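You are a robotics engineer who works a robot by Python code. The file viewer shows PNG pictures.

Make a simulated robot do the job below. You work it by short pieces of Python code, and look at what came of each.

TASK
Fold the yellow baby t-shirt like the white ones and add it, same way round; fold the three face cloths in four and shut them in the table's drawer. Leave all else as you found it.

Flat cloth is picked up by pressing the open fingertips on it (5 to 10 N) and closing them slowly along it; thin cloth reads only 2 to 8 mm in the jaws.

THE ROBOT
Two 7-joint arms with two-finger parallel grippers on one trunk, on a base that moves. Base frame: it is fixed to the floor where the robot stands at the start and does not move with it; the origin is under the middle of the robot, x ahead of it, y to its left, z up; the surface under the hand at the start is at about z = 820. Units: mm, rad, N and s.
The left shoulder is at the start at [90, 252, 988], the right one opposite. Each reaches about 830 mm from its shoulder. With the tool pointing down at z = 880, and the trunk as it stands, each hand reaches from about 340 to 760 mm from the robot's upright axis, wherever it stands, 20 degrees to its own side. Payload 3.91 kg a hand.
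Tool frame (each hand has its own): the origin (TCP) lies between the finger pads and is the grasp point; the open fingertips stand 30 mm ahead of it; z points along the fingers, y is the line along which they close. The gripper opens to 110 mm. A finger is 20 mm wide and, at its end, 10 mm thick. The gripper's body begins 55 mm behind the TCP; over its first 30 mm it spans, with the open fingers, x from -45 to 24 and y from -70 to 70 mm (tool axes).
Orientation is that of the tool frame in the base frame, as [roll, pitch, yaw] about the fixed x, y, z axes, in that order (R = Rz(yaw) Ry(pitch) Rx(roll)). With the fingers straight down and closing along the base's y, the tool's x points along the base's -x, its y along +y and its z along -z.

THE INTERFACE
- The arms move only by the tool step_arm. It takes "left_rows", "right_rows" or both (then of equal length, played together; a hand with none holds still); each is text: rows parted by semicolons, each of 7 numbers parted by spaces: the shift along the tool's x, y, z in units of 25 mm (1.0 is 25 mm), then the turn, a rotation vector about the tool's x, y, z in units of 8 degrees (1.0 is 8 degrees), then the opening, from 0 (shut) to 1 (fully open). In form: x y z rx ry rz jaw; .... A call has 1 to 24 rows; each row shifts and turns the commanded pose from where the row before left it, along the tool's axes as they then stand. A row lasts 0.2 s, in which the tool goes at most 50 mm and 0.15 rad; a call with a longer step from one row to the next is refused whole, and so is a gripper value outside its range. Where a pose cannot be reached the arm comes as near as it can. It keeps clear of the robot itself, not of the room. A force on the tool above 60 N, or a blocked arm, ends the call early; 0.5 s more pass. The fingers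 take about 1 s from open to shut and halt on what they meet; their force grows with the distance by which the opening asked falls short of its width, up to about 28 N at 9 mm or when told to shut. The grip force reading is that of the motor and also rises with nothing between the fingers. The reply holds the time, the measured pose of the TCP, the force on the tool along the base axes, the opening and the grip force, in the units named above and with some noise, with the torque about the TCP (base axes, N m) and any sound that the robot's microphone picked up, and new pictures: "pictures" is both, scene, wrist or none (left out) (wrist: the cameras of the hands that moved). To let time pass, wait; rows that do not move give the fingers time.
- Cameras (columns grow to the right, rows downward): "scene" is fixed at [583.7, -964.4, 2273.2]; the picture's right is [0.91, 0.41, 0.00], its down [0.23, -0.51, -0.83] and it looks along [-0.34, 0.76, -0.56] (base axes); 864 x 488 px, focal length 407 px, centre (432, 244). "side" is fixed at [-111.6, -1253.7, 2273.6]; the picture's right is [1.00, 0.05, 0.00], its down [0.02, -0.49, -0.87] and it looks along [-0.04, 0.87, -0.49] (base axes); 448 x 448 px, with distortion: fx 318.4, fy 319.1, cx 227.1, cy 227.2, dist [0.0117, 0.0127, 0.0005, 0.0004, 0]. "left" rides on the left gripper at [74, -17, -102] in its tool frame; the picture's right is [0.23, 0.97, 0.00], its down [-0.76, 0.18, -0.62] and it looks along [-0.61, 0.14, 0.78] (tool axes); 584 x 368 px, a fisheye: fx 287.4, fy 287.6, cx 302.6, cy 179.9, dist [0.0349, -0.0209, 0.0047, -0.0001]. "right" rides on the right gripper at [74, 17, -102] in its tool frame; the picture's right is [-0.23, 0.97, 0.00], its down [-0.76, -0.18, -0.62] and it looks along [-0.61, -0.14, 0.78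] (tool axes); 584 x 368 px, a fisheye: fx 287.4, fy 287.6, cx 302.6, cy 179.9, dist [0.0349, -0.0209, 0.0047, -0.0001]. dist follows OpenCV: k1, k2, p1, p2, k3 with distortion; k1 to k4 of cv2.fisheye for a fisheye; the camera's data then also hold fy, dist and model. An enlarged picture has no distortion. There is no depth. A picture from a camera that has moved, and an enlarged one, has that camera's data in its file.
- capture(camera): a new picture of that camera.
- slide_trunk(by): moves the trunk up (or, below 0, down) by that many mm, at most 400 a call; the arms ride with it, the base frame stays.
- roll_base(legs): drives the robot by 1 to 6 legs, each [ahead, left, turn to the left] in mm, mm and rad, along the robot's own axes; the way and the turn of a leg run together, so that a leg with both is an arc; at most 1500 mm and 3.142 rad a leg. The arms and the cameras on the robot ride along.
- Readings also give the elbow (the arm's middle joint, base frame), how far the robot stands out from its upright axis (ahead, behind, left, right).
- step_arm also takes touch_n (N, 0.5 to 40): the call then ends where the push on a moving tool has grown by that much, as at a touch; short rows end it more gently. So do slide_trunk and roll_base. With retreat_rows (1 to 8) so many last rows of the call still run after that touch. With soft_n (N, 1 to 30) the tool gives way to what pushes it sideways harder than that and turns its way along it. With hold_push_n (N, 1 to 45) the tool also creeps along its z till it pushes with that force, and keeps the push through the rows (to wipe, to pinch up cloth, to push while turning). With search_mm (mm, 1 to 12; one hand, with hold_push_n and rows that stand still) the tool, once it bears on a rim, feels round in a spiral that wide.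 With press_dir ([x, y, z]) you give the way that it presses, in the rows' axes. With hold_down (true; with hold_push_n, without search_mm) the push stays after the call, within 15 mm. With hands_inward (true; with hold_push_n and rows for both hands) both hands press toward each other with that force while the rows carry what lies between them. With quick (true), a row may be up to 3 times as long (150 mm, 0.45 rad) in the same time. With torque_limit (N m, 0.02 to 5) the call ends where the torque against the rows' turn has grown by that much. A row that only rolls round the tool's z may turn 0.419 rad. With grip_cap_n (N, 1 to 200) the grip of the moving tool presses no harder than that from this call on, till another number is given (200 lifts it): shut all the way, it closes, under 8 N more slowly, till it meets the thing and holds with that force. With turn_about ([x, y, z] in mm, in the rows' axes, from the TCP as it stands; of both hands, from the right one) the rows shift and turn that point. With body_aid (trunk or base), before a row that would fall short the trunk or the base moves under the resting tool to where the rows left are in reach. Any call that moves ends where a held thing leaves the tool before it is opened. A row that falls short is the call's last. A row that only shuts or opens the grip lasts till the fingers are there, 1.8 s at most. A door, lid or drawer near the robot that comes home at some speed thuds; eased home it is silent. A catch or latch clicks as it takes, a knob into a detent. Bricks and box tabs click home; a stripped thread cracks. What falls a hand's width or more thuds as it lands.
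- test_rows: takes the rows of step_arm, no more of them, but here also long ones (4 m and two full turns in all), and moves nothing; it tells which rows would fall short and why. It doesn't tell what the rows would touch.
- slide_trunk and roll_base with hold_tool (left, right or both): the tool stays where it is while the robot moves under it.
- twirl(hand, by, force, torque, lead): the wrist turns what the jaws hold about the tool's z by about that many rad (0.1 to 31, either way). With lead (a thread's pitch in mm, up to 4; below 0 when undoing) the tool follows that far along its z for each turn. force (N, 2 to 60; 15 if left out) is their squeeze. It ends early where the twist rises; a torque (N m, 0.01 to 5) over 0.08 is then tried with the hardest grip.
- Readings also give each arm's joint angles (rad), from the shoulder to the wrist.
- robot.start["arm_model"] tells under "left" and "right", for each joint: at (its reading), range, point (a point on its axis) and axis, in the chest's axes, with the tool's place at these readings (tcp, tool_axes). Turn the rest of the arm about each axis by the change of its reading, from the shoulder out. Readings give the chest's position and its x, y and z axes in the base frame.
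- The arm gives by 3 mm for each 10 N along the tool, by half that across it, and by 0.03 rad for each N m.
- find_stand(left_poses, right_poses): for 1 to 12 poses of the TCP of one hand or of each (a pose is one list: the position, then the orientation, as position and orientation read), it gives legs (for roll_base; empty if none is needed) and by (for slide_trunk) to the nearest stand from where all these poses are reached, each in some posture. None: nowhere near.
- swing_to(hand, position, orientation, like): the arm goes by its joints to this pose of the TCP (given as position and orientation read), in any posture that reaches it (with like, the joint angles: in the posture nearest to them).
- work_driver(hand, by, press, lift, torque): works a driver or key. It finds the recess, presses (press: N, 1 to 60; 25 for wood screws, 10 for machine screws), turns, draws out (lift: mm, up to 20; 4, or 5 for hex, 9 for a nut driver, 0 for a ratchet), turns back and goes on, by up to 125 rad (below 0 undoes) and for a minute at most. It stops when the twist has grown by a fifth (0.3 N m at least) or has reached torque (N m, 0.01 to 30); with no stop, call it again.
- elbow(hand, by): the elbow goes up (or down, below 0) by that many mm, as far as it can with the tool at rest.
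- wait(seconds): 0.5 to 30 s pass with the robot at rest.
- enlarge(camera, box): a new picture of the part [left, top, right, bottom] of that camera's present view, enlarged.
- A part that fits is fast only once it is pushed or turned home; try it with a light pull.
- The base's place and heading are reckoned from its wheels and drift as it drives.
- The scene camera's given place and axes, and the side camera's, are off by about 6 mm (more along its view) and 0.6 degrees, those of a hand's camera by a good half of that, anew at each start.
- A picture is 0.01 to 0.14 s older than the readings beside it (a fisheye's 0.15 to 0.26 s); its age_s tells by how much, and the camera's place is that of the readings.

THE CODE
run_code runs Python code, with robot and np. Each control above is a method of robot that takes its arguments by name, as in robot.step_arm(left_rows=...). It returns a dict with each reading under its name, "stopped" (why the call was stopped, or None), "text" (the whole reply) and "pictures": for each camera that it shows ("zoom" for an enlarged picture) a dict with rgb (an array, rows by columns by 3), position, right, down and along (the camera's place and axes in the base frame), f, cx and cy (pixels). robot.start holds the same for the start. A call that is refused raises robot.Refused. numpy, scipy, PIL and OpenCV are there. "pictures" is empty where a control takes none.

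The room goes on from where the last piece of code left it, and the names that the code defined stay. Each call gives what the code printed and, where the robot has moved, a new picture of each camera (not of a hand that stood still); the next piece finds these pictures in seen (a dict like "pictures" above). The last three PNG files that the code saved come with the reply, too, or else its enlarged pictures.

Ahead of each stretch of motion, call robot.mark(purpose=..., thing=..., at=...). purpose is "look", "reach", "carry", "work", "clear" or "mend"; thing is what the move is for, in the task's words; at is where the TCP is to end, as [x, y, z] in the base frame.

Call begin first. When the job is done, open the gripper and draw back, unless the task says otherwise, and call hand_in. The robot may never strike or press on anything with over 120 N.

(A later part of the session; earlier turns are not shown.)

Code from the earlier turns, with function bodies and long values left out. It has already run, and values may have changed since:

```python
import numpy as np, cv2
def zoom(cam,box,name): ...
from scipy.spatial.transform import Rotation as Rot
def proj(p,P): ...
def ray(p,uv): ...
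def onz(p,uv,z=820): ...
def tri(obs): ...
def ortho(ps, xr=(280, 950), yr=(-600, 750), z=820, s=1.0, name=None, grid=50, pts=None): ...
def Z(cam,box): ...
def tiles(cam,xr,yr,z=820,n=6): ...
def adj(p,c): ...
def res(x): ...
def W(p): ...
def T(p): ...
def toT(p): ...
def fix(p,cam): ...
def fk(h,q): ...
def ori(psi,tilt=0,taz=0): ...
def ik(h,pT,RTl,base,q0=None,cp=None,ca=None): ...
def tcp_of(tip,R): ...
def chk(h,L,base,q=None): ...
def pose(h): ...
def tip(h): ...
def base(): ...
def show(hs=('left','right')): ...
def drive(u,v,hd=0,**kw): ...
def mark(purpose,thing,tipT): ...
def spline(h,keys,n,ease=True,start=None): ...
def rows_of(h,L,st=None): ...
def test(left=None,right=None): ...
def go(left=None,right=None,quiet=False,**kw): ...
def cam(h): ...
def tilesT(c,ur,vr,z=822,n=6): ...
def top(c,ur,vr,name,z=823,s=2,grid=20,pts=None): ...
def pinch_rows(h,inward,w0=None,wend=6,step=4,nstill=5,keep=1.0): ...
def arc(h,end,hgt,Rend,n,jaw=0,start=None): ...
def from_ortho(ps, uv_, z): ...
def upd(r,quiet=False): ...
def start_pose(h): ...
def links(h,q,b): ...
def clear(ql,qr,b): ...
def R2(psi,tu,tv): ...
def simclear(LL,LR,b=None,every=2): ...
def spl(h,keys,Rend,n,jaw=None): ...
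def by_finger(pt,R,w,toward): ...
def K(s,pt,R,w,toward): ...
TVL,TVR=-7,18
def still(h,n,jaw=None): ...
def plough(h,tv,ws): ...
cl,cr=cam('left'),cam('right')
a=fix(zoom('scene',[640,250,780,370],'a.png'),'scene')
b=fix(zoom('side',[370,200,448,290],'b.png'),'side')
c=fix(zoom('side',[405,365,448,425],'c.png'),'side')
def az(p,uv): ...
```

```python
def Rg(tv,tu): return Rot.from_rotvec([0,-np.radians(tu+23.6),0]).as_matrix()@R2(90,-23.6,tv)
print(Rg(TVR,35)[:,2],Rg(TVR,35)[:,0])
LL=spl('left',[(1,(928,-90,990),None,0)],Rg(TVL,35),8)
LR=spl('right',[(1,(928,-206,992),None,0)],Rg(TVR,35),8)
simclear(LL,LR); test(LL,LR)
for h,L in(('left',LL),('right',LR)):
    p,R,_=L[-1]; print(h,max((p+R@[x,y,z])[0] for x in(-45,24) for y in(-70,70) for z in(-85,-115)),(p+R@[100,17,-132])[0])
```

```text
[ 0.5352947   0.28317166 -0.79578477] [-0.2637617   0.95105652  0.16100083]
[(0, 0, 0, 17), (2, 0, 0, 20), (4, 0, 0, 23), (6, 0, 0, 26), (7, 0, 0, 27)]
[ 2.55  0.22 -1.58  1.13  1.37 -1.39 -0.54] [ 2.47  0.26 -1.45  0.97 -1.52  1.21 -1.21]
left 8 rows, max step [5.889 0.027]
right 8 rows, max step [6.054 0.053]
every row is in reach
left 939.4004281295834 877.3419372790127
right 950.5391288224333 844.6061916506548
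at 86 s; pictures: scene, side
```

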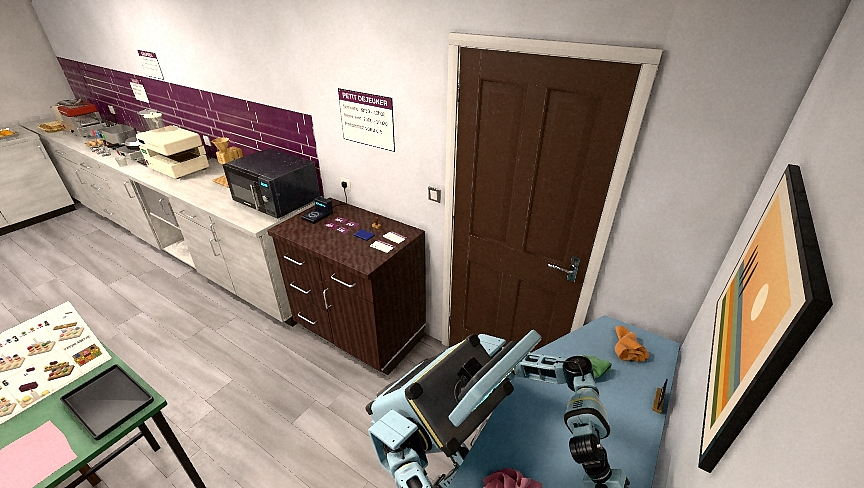

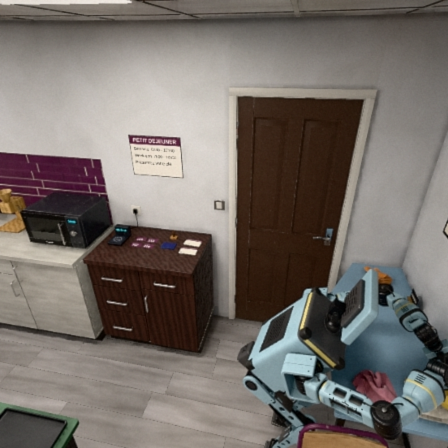

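```python
r=go(LL,LR)
cl,cr=cam('left'),cam('right')
zl=toT(zoom('left',[60,0,380,230],'a.png')); zr=toT(zoom('right',[60,0,380,230],'b.png'))
c=fix(zoom('side',[405,355,448,425],'c.png'),'side')
```

```text
>> None ['stops so far: 1']
t 87.9 base [201.3 -30.3  -9.9] chest [279. -41. 999.]
left tip [928.8 -89.6 990.5] psi 84.5 z [ 0.57 -0.1  -0.81] w 7.8 grip 20.0 F [-0.2 -1.  -0.5] q [ 2.56  0.22 -1.58  1.16  1.36 -1.4  -0.52] el [ 652.  193. 1101.]
right tip [ 928.  -205.4  992.5] psi 105.4 z [ 0.54  0.28 -0.8 ] w 7.0 grip 18.7 F [-1.   0.7  0.1] q [ 2.47  0.28 -1.46  1.03 -1.52  1.21 -1.18] el [ 551. -410. 1077.]
a.png 1.23 times; it has an f, cx and cy of its own (584, 584, 3)
b.png 1.23 times; it has an f, cx and cy of its own (584, 584, 3)
c.png 6.53 times; it has an f, cx and cy of its own (448, 448, 3)
at 89 s; pictures: scene, right, left, side, a.png, b.png, c.png
```

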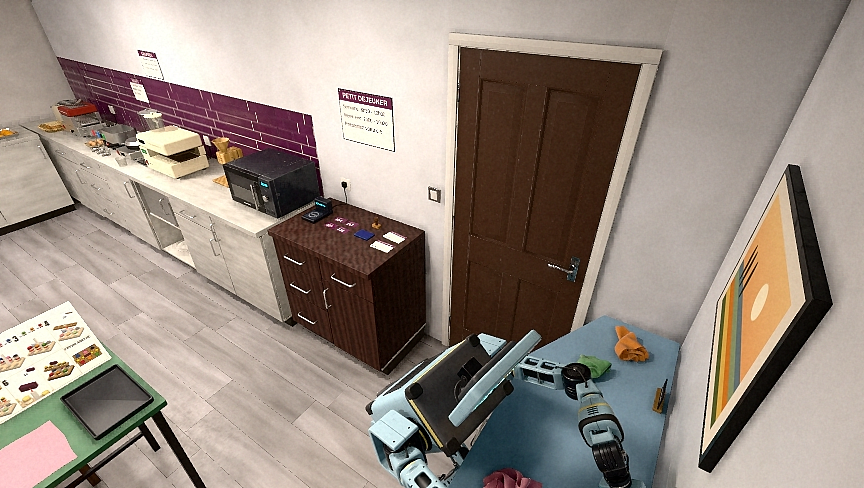

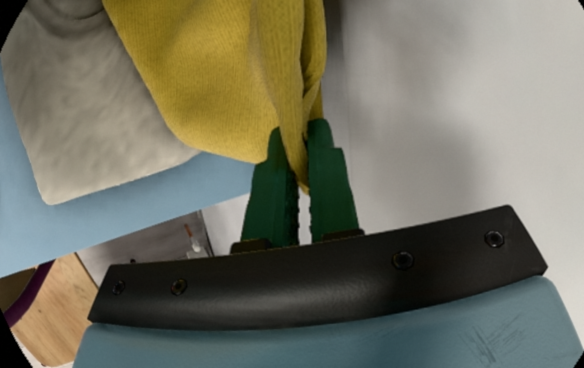

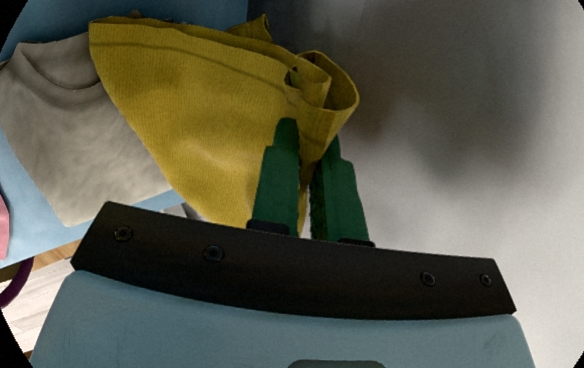

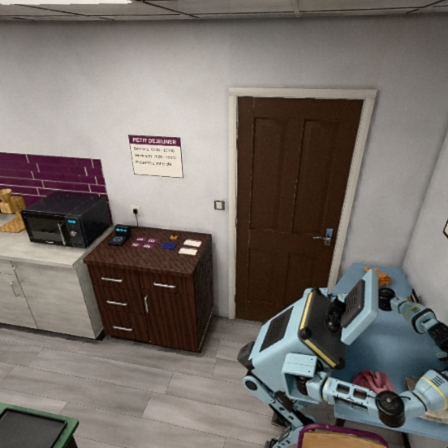

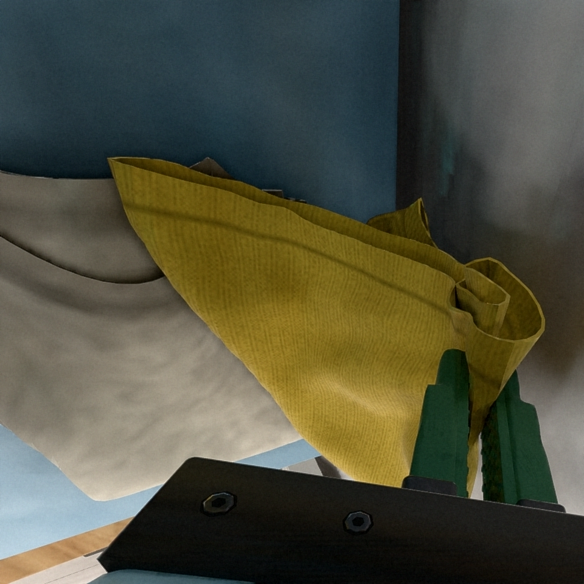

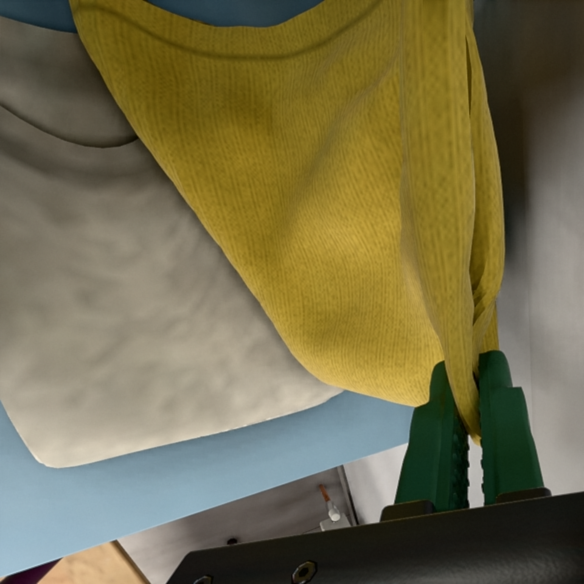

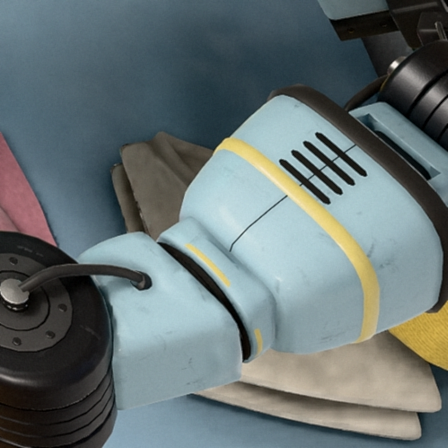

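```python
def on_sphere(p,uv,c,d):
    D=ray(p,uv); o=p['position']; bb=D@(o-c); cc=(o-c)@(o-c)-d*d; return o+D*(-bb+np.sqrt(max(0,bb*bb-cc)))
for d in(118,127): print('hem corner',on_sphere(cl,(89,22),tip('left'),d),'shoulder',on_sphere(cl,(266,14),tip('left'),d))
print('crease side',on_sphere(cr,(185,145),tip('right'),118))
def Rz(a): return Rot.from_euler('z',a,degrees=True).as_matrix()
def wallgap(p,R):
    pts=[p+R@[x,y,z] for x in(-45,24) for y in(-70,70) for z in(-85,-115)]+[p+R@[x,y,0] for x in(-10,10) for y in(-14,14)]+[p+R@[100,y,-132] for y in(-40,40)]
    return 992-max(q[0] for q in pts)
RLy=Rz(-14)@Rg(TVL,48); RRy=Rz(-14)@Rg(TVR,42)
LL=spl('left',[(1,(963,-95,972),None,0)],RLy,8)
LR=spl('right',[(1,(922,-204,980),None,0)],RRy,8)
simclear(LL,LR); test(LL,LR); print(wallgap(*LL[-1][:2]),wallgap(*LR[-1][:2]))
```

```text
hem corner [836.01105929 -33.13401938 944.28082516] shoulder [958.93478514 -54.83796041 881.80175069]
hem corner [834.40008066 -37.78707074 923.07854914] shoulder [963.96391543 -57.16697408 872.81852627]
crease side [ 881.44428037 -217.13487016  884.72453995]
[(0, 0, 0, 25), (2, 0, 0, 25), (4, 0, 0, 26), (6, 0, 0, 26), (7, 0, 0, 26)]
[ 2.47  0.34 -1.59  1.27  1.2  -1.09 -0.68] [ 2.5   0.32 -1.57  1.26 -1.79  1.12 -0.71]
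left 8 rows, max step [5.986 0.052]
right 8 rows, max step [2.898 0.042]
every row is in reach
16.59092299097199 59.29864643919382
at 89 s; pictures: scene, side
```

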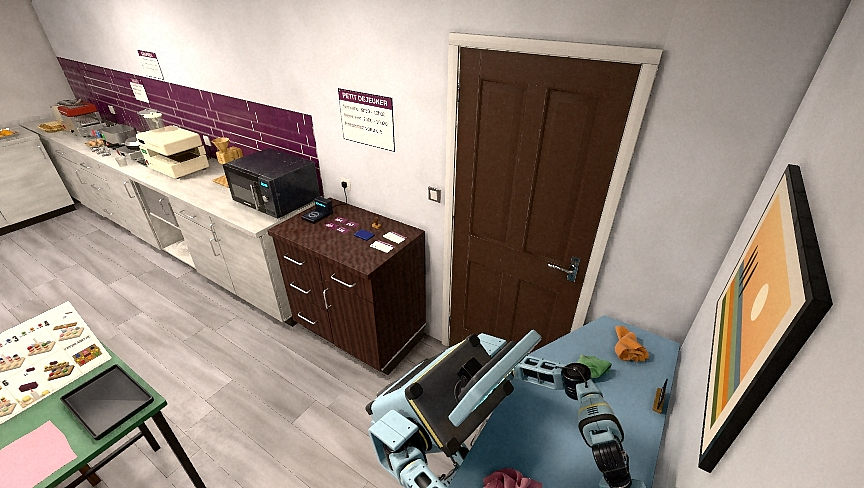

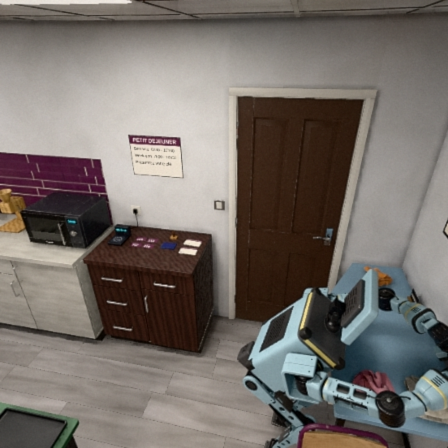

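```python
LL=spl('left',[(1,(872,-90,992),None,0)],R2(90,8,TVL),10)
LR=spl('right',[(1,(872,-206,994),None,0)],R2(90,8,TVR),10)
simclear(LL,LR); test(LL,LR)
mark('mend','yellow baby t-shirt',(872,-90,992))
r=go(LL,LR)
cl,cr=cam('left'),cam('right')
zl=toT(zoom('left',[100,0,400,230],'a.png')); zr=toT(zoom('right',[100,0,400,230],'b.png'))
c=fix(zoom('side',[395,345,448,425],'c.png'),'side')
```

```text
[(0, 0, 0, 25), (2, 0, 0, 25), (4, 0, 0, 26), (6, 0, 0, 28), (8, 0, 0, 30), (9, 0, 0, 31)]
[ 2.54  0.08 -1.45  0.76  1.67 -1.73 -0.67] [ 2.52  0.05 -1.42  0.51 -1.3   1.68 -1.17]
left 10 rows, max step [5.433 0.06 ]
right 10 rows, max step [5.536 0.065]
every row is in reach
>> None ['stops so far: 1']
t 91.0 base [201.3 -30.3  -9.9] chest [279. -41. 999.]
left tip [871.6 -89.4 992.3] psi 90.0 z [ 0.14 -0.12 -0.98] w 7.7 grip 19.5 F [ 0.1 -0.8 -0.4] q [ 2.56  0.1  -1.48  0.82  1.7  -1.71 -0.63] el [ 647.  154. 1105.]
right tip [ 871.8 -204.9  994.2] psi 90.1 z [ 0.14  0.31 -0.94] w 6.9 grip 18.3 F [-0.2  0.6  0.1] q [ 2.52  0.1  -1.43  0.63 -1.29  1.67 -1.12] el [ 563. -352. 1094.]
a.png 1.45 times; it has an f, cx and cy of its own (584, 584, 3)
b.png 1.45 times; it has an f, cx and cy of its own (584, 584, 3)
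c.png 5.70 times; it has an f, cx and cy of its own (448, 448, 3)
at 91 s; pictures: scene, right, left, side, a.png, b.png, c.png
```

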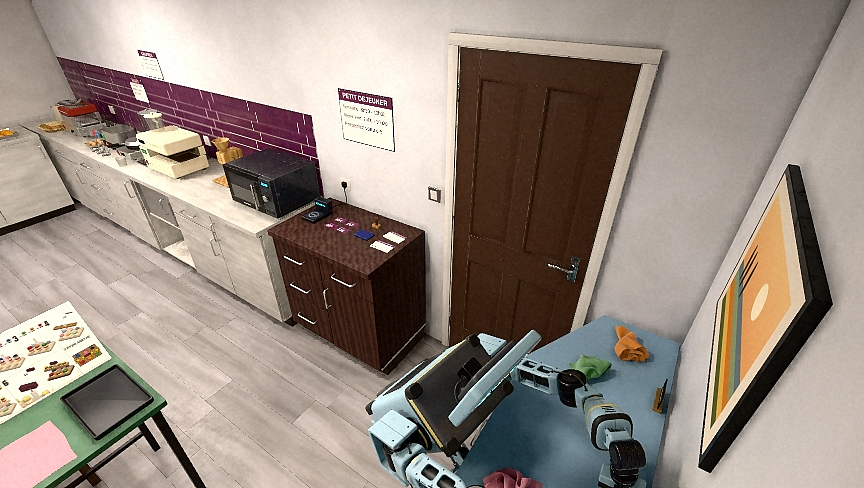

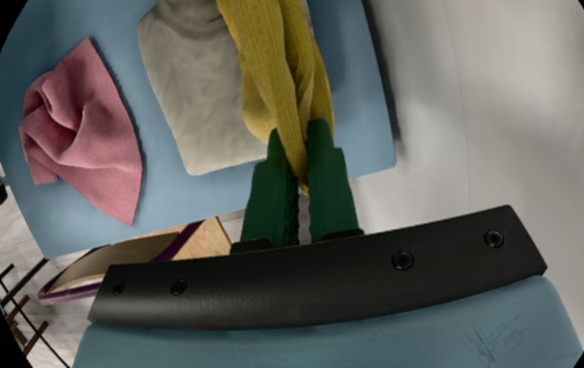

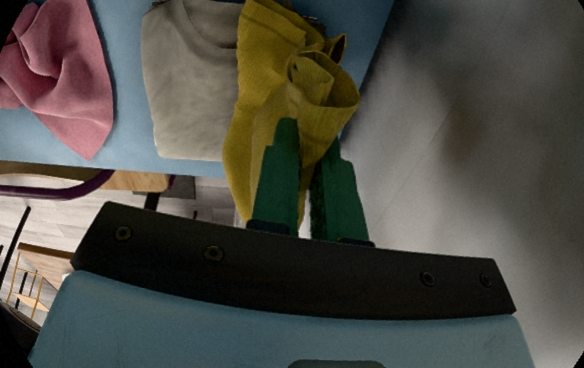

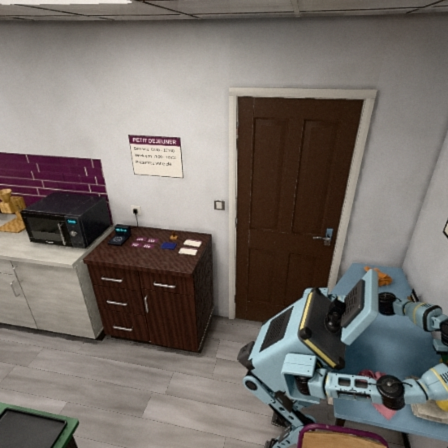

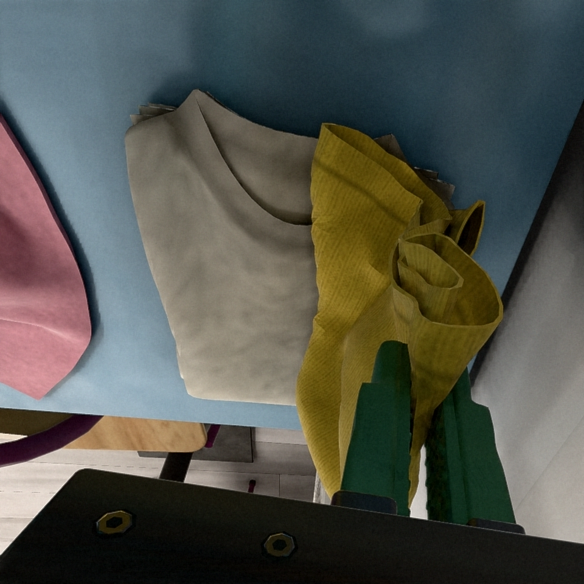

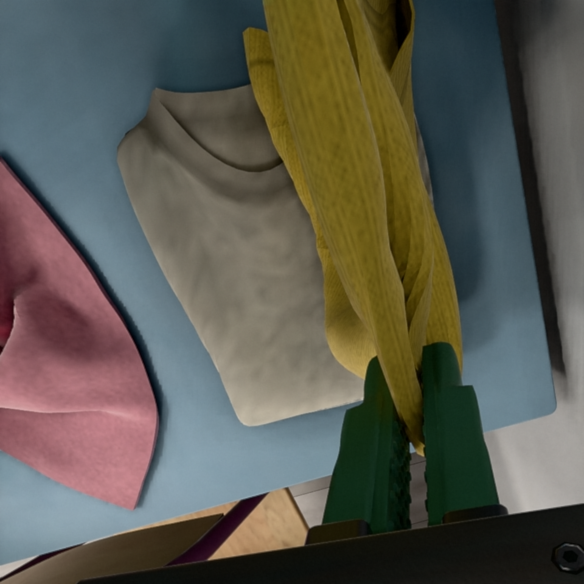

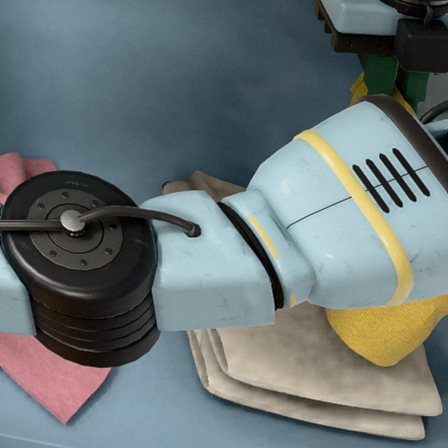

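```python
print('hem corner',tri([(zl,(324,124)),(zr,(245,29))]), on_sphere(zl,(324,124),tip('left'),122))
print('shoulder',on_sphere(zl,(482,202),tip('left'),118))
print('crease side', on_sphere(zr,(330,345),tip('right'),120), on_sphere(zl,(297,400),tip('right'),120))
print('crease low', on_sphere(c,(385,366),tip('right'),122),on_sphere(c,(385,366),tip('right'),130))
print(onz(c,(385,366),880),onz(c,(328,318),890),onz(c,(445,320),890))
```

```text
hem corner (array([834.111168  , -46.01913876, 884.86858876]), [1.8469157972666288, 1.846915797266421]) [832.29459075 -46.26638377 885.19668681]
shoulder [912.21627556 -61.14904808 885.18608488]
crease side [ 826.52391715 -198.82582452  883.2692718 ] [ 828.1749257  -212.98384     882.73911237]
crease low [ 861.78510612 -231.89362445  875.69074721] [ 867.18262372 -224.67004171  865.84019417]
[ 859.42389171 -235.05367486  880.        ] [ 824.05030901 -209.10684984  890.        ] [ 914.20539297 -191.76624763  890.        ]
at 91 s; pictures: none, as the robot has not moved
```

```python
mark('carry','yellow baby t-shirt',(790,-90,885))
r=drive(229,-30,-10)
LL=spl('left',[(.5,(926,-91,982),None,0),(1,(931,-92,958),None,0)],R2(90,16,TVL),8)
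LR=spl('right',[(.5,(926,-207,984),None,0),(1,(931,-208,961),None,0)],R2(90,18,TVR),8)
print(wallgap(*LL[-1][:2]),wallgap(*LR[-1][:2]),min(wallgap(*x[:2]) for x in LL+LR))
test(LL,LR)
top('left',(700,1000),(-330,0),'a.png',s=2.4,z=822)
```

```text
>> None ['stops so far: 1']
t 92.5 base [235.7 -25.7 -10. ] chest [305. -40. 999.]
left tip [898.4 -89.4 992.4] psi 89.9 z [ 0.14 -0.12 -0.98] w 7.7 grip 19.7 F [-0.4 -0.8 -0.7] q [ 2.56  0.1  -1.48  0.82  1.7  -1.71 -0.63] el [ 674.  154. 1105.]
right tip [ 898.5 -205.1  994.1] psi 90.0 z [ 0.14  0.31 -0.94] w 6.9 grip 18.6 F [-0.   0.9  0.4] q [ 2.52  0.11 -1.43  0.63 -1.29  1.67 -1.12] el [ 589. -351. 1094.]
17.14085652876247 20.692488381209955 15.048200318618228
left 8 rows, max step [8.134 0.021]
right 8 rows, max step [7.929 0.027]
every row is in reach
at 93 s; pictures: scene, right, left, side, a.png
```

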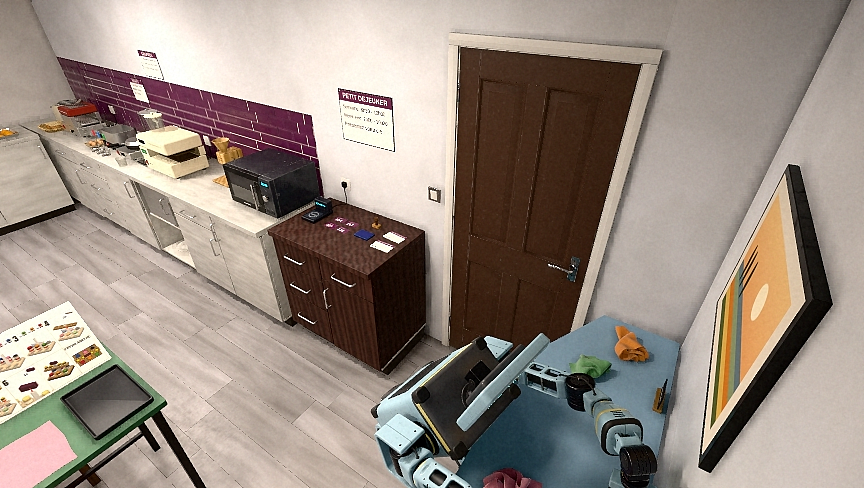

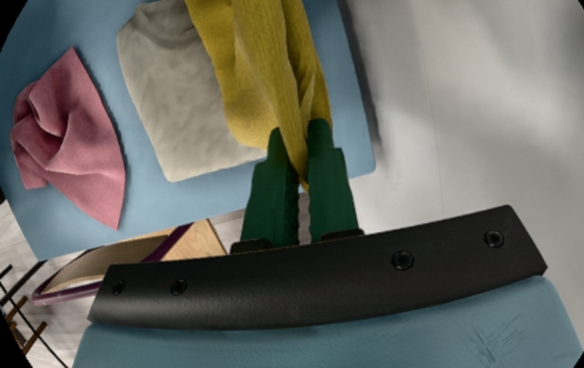

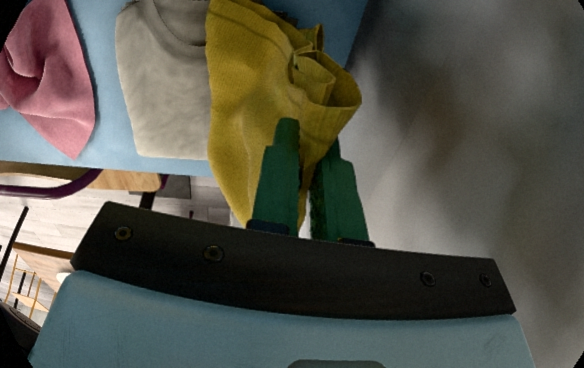

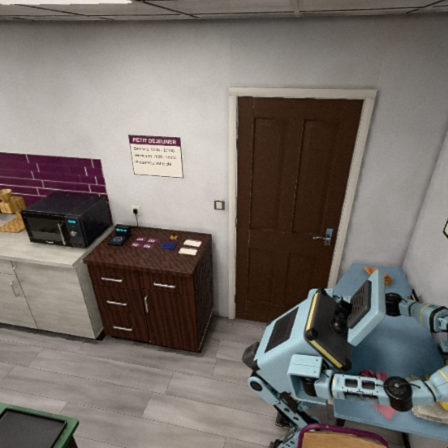

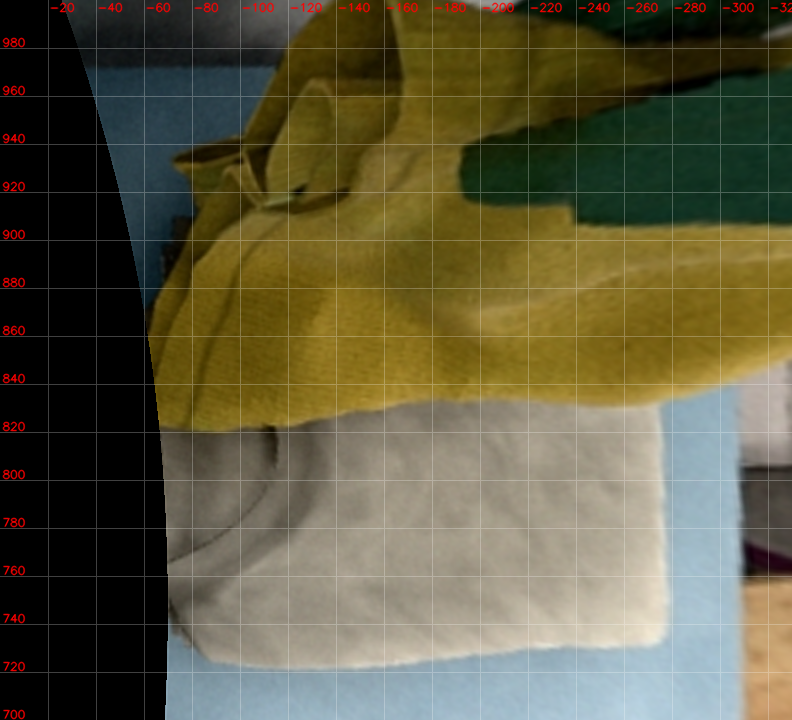

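```python
r=upd(robot.wait(seconds=2))
cl,cr=cam('left'),cam('right')
zl=toT(zoom('left',[100,0,400,230],'a.png')); zr=toT(zoom('right',[100,0,400,230],'b.png'))
c=fix(zoom('side',[405,365,448,425],'c.png'),'side')
```

```text
>> None ['stops so far: 1']
t 94.7 base [235.9 -25.6 -10. ] chest [ 306.  -40. 1000.]
left tip [899.1 -89.4 992.1] psi 89.9 z [ 0.14 -0.12 -0.98] w 7.7 grip 20.1 F [-0.4 -0.4 -0.6] q [ 2.56  0.1  -1.48  0.82  1.7  -1.71 -0.63] el [ 674.  154. 1105.]
right tip [ 899.3 -205.1  994. ] psi 90.0 z [ 0.14  0.31 -0.94] w 6.9 grip 18.3 F [-0.1  0.9  0.2] q [ 2.52  0.11 -1.43  0.63 -1.29  1.67 -1.12] el [ 589. -351. 1094.]
a.png 1.45 times; it has an f, cx and cy of its own (584, 584, 3)
b.png 1.45 times; it has an f, cx and cy of its own (584, 584, 3)
c.png 7.60 times; it has an f, cx and cy of its own (448, 448, 3)
at 95 s; pictures: scene, side, a.png, b.png, c.png
```

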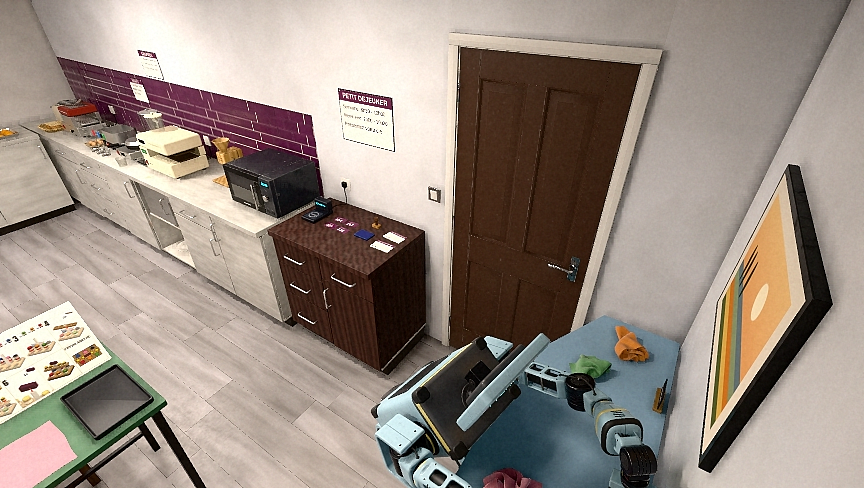

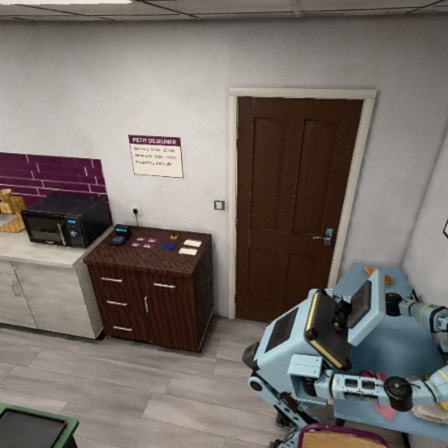

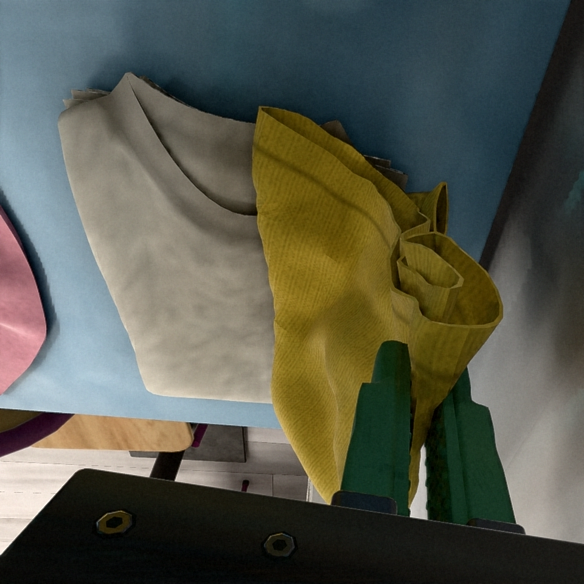

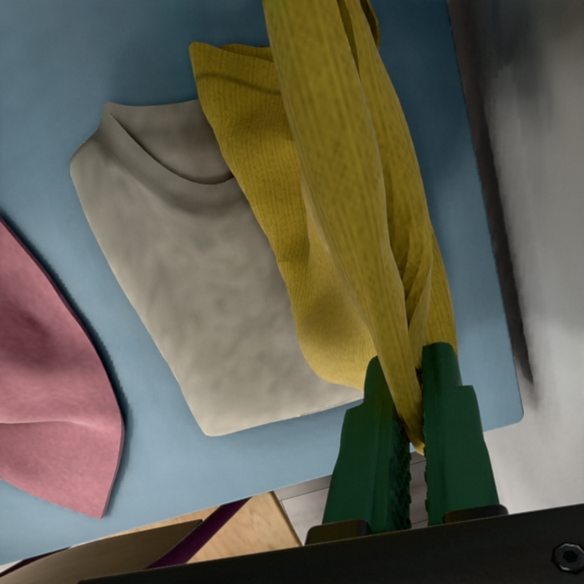

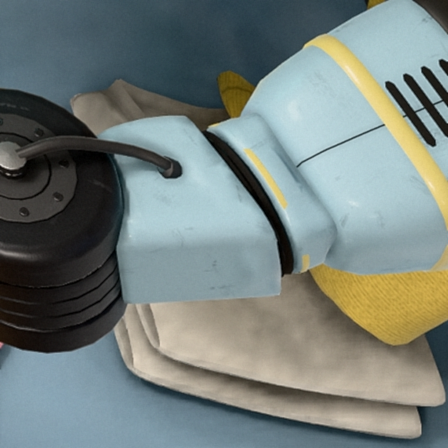

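```python
print('white collar tip',tri([(zl,(130,72)),(zr,(108,102))]), tri([(zl,(130,72)),(zr,(108,102)),(c,(121,80))]))
print('white near crease corner',tri([(zl,(147,393)),(zr,(208,435))]))
print('hem corner',tri([(zl,(260,106)),(zr,(191,43))]),tri([(zl,(260,106)),(zr,(191,43)),(c,(221,72))]))
print('stitch at edge',tri([(zl,(253,143)),(zr,(195,75))]))
z1=zoom('left',[190,0,350,110],'a.png'); z2=zoom('right',[200,60,350,190],'b.png')
z3=zoom('scene',[560,440,680,488],'c.png')
```

```text
white collar tip (array([779.74009793, -49.2728932 , 867.86762056]), [0.275952339736703, 0.27595233973679734]) (array([777.01754249, -51.20586157, 856.0172297 ]), [1.651217499722282, 6.753099442469312, 7.055228755977998])
white near crease corner (array([ 751.67362759, -235.83084804,  866.22246512]), [0.28933467966420806, 0.2893346796642245])
hem corner (array([834.87356286, -45.27219545, 885.57714046]), [1.5356776669359775, 1.5356776669363459]) (array([834.1115049 , -46.94642121, 873.9757732 ]), [2.4642035032922105, 6.8424061366326905, 6.676174832210459])
stitch at edge (array([832.11547687, -58.55758098, 888.26233938]), [1.4904148863872522, 1.4904148863869964])
a.png 3.06 times; it has an f, cx and cy of its own (584, 584, 3)
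b.png 3.57 times; it has an f, cx and cy of its own (584, 584, 3)
c.png 7.20 times; it has an f, cx and cy of its own (488, 864, 3)
at 95 s; pictures: a.png, b.png, c.png
```

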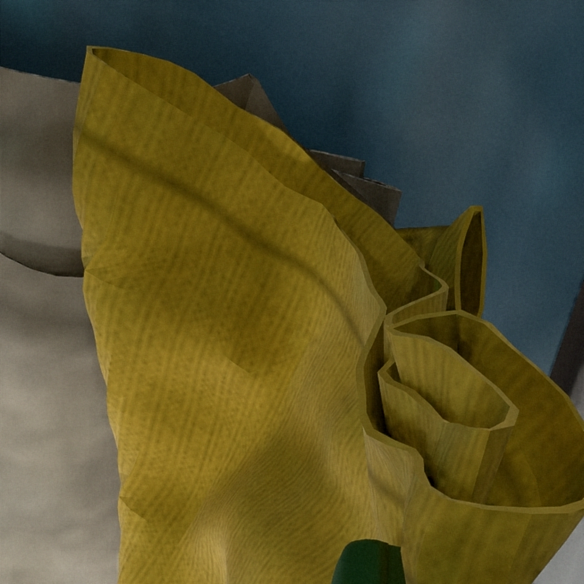

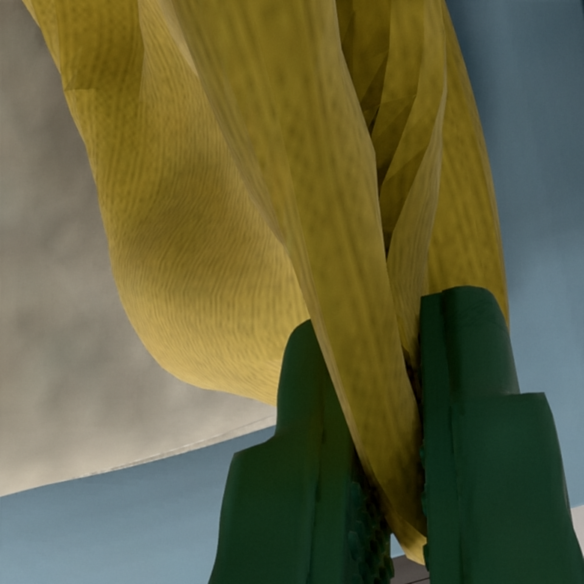

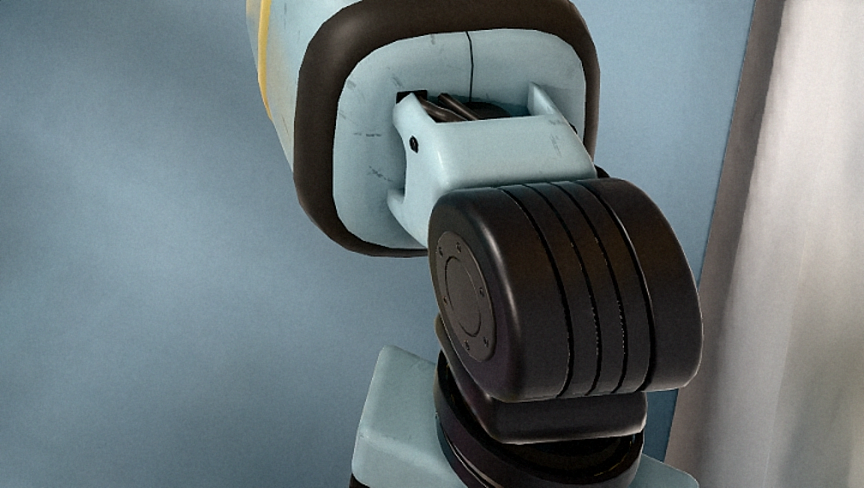

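```python
LL=spl('left',[(.35,(914,-91,966),None,0),(.7,(884,-91,956),None,0),(1,(850,-91,942),None,0)],R2(90,24,TVL),14)
LR=spl('right',[(.35,(914,-207,970),None,0),(.7,(884,-207,960),None,0),(1,(850,-207,945),None,0)],R2(90,24,TVR),14)
print(min(wallgap(*x[:2]) for x in LL+LR)); test(LL,LR)
r=go(LL,LR)
zl=toT(zoom('left',[100,0,400,230],'a.png')); zr=toT(zoom('right',[100,0,400,230],'b.png'))
c=fix(zoom('side',[395,355,448,425],'c.png'),'side')
```

```text
27.864390633472
left 14 rows, max step [10.746  0.024]
right 14 rows, max step [10.766  0.025]
every row is in reach
>> None ['stops so far: 1']
t 98.0 base [235.9 -25.6 -10. ] chest [306. -40. 999.]
left tip [850.5 -90.6 941.9] psi 89.8 z [ 0.4  -0.11 -0.91] w 7.7 grip 19.1 F [-0.1 -1.  -0.7] q [ 2.53  0.32 -1.55  1.52  1.49 -1.52 -0.17] el [ 682.  227. 1092.]
right tip [ 849.5 -206.7  944.8] psi 89.9 z [ 0.4   0.28 -0.87] w 6.9 grip 18.1 F [-0.5  0.3  0.2] q [ 2.44  0.52 -1.47  1.52 -1.5   1.3  -0.63] el [ 546. -478. 1061.]
a.png 1.45 times; it has an f, cx and cy of its own (584, 584, 3)
b.png 1.45 times; it has an f, cx and cy of its own (584, 584, 3)
c.png 6.51 times; it has an f, cx and cy of its own (448, 448, 3)
at 98 s; pictures: scene, right, left, side, a.png, b.png, c.png
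```

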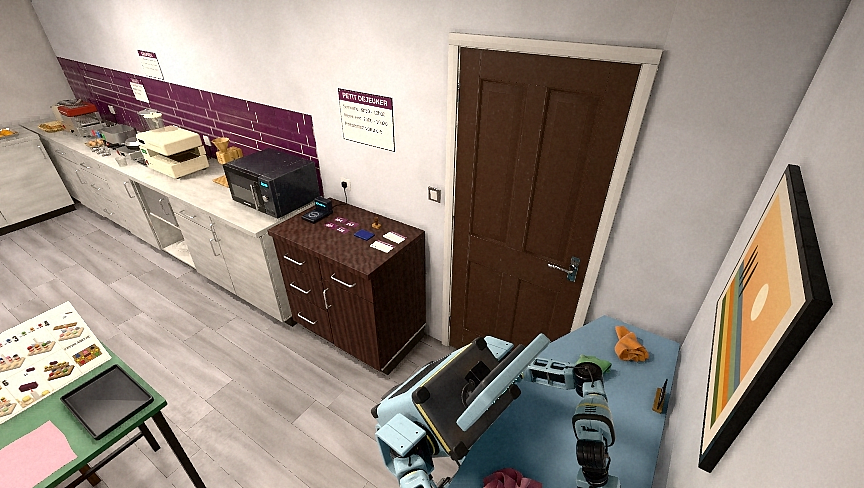

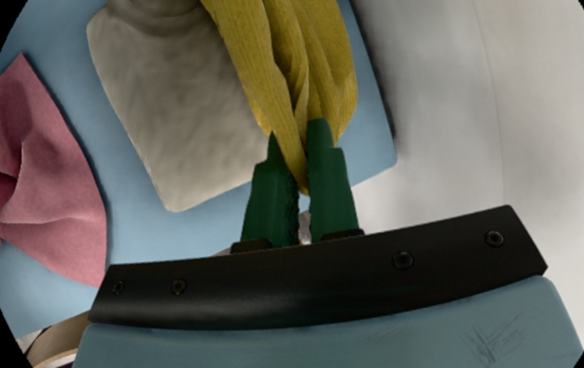

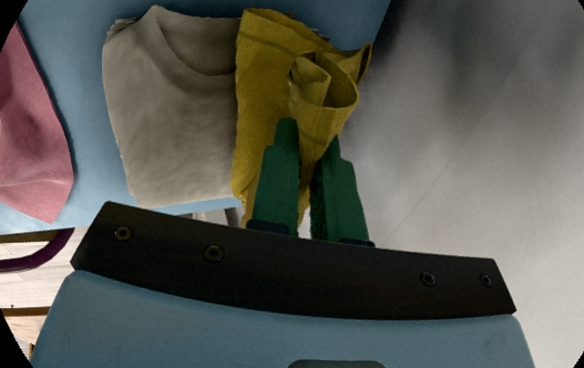

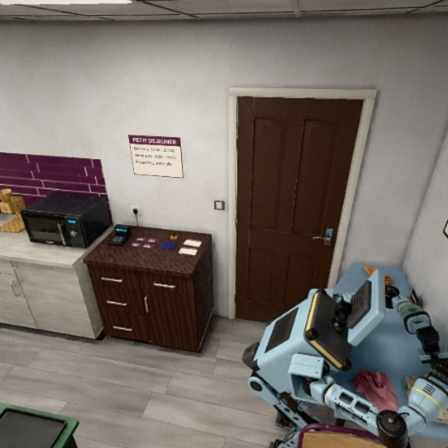

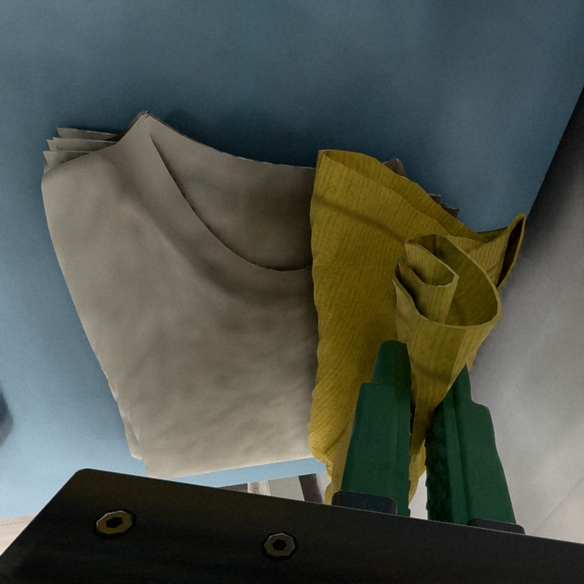

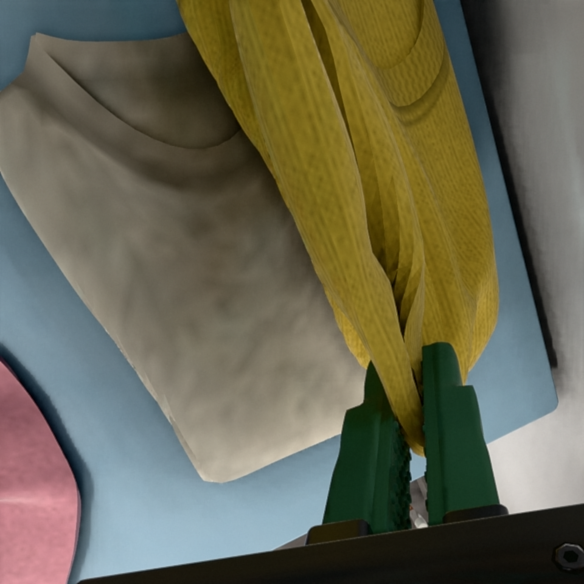

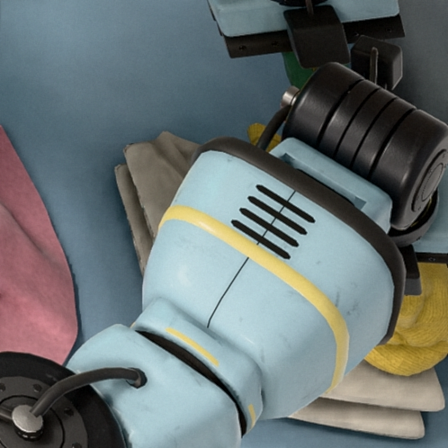

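```python
LL=spl('left',[(.55,(812,-91,912),None,0),(1,(792,-91,881),None,0)],Rg(TVL,40),10)
LR=spl('right',[(.55,(812,-207,915),None,0),(1,(792,-207,884),None,0)],R2(90,42,TVR),10)
test(LL,LR)
r=go(LL,LR)
pl=top('left',(700,980),(-300,0),'a.png',s=2.4,z=868)
pr=top('right',(700,980),(-300,0),'b.png',s=2.4,z=868)
c=fix(zoom('side',[395,355,448,425],'c.png'),'side')
```

```text
left 10 rows, max step [11.442  0.038]
right 10 rows, max step [11.584  0.039]
every row is in reach
>> None ['stops so far: 1']
t 100.5 base [235.9 -25.6 -10. ] chest [ 306.  -40. 1000.]
left tip [792.6 -91.3 880.9] psi 84.1 z [ 0.64 -0.11 -0.76] w 7.5 grip 19.7 F [ 0.  -0.8 -0.2] q [ 2.51  0.35 -1.7   1.99  1.12 -1.49  0.2 ] el [ 684.  238. 1081.]
right tip [ 792.2 -206.9  883.9] psi 90.3 z [ 0.67  0.23 -0.71] w 7.0 grip 18.9 F [-1.2 -0.1  0.1] q [ 2.35  0.73 -1.57  2.1  -2.08  1.12 -0.11] el [ 506. -533. 1027.]
c.png 6.51 times; it has an f, cx and cy of its own (448, 448, 3)
at 100 s; pictures: scene, right, left, side, a.png, b.png, c.png
```

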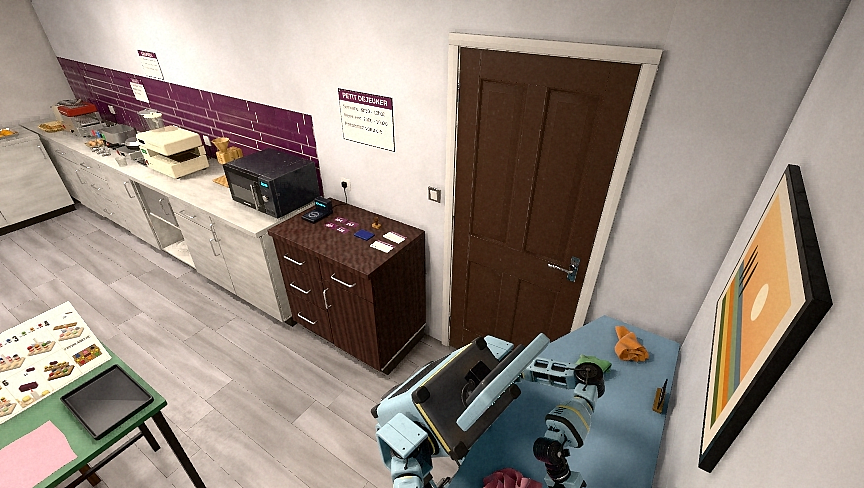

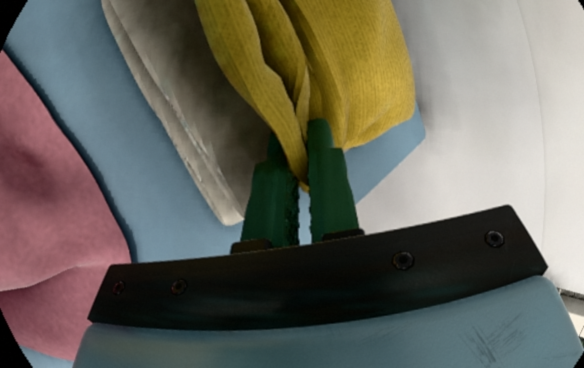

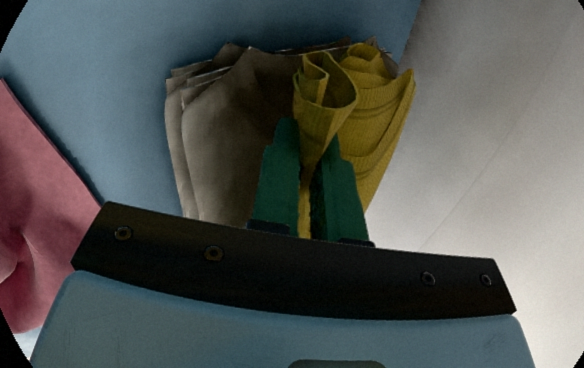

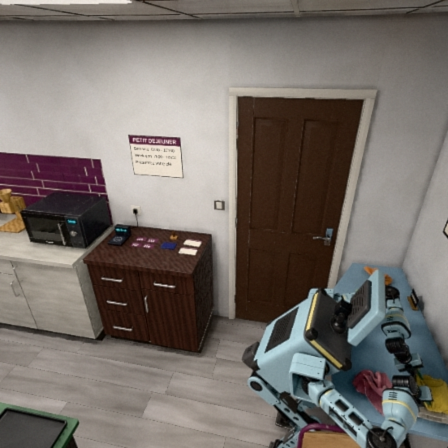

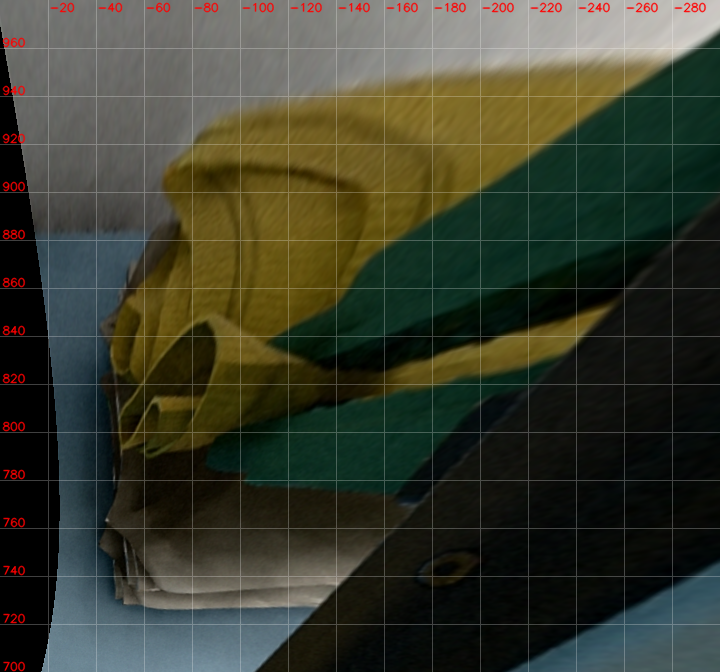

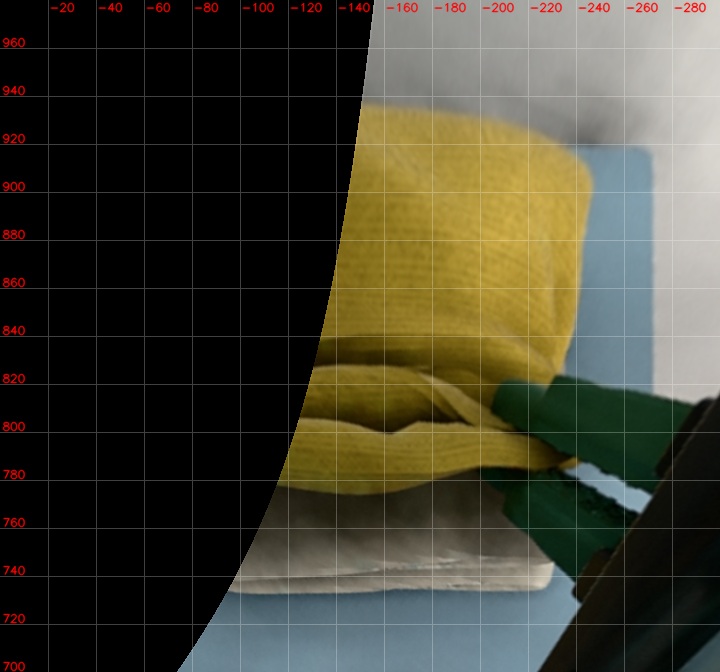

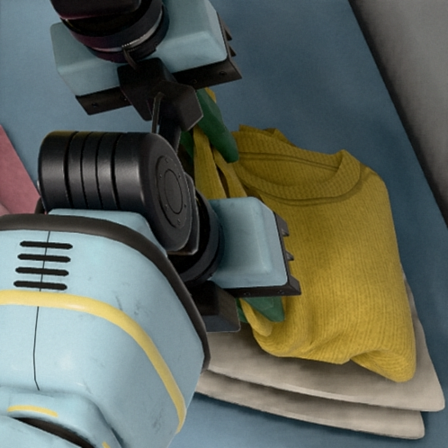

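```python
ortho([c],(700,980),(-300,0),z=875,s=2.6,grid=20,name='a.png')
zl=toT(zoom('left',[250,20,440,180],'b.png')); zr=toT(zoom('right',[180,0,440,230],'c.png'))
cl,cr=cam('left'),cam('right')
print('far collar tip',tri([(c,(343,150)),(cl,(410,70))]))
print('far crease corner',tri([(c,(412,378)),(cr,(414,112))]))
```

```text
b.png 2.60 times; it has an f, cx and cy of its own (584, 584, 3)
c.png 1.82 times; it has an f, cx and cy of its own (584, 584, 3)
far collar tip (array([893.36687064, -65.18180412, 874.26910535]), [0.5324594139710274, 0.5324594139711011])
far crease corner (array([ 884.0122909 , -240.17056359,  878.61768342]), [8.119881356473158, 8.119881356473073])
at 100 s; pictures: a.png, b.png, c.png
```

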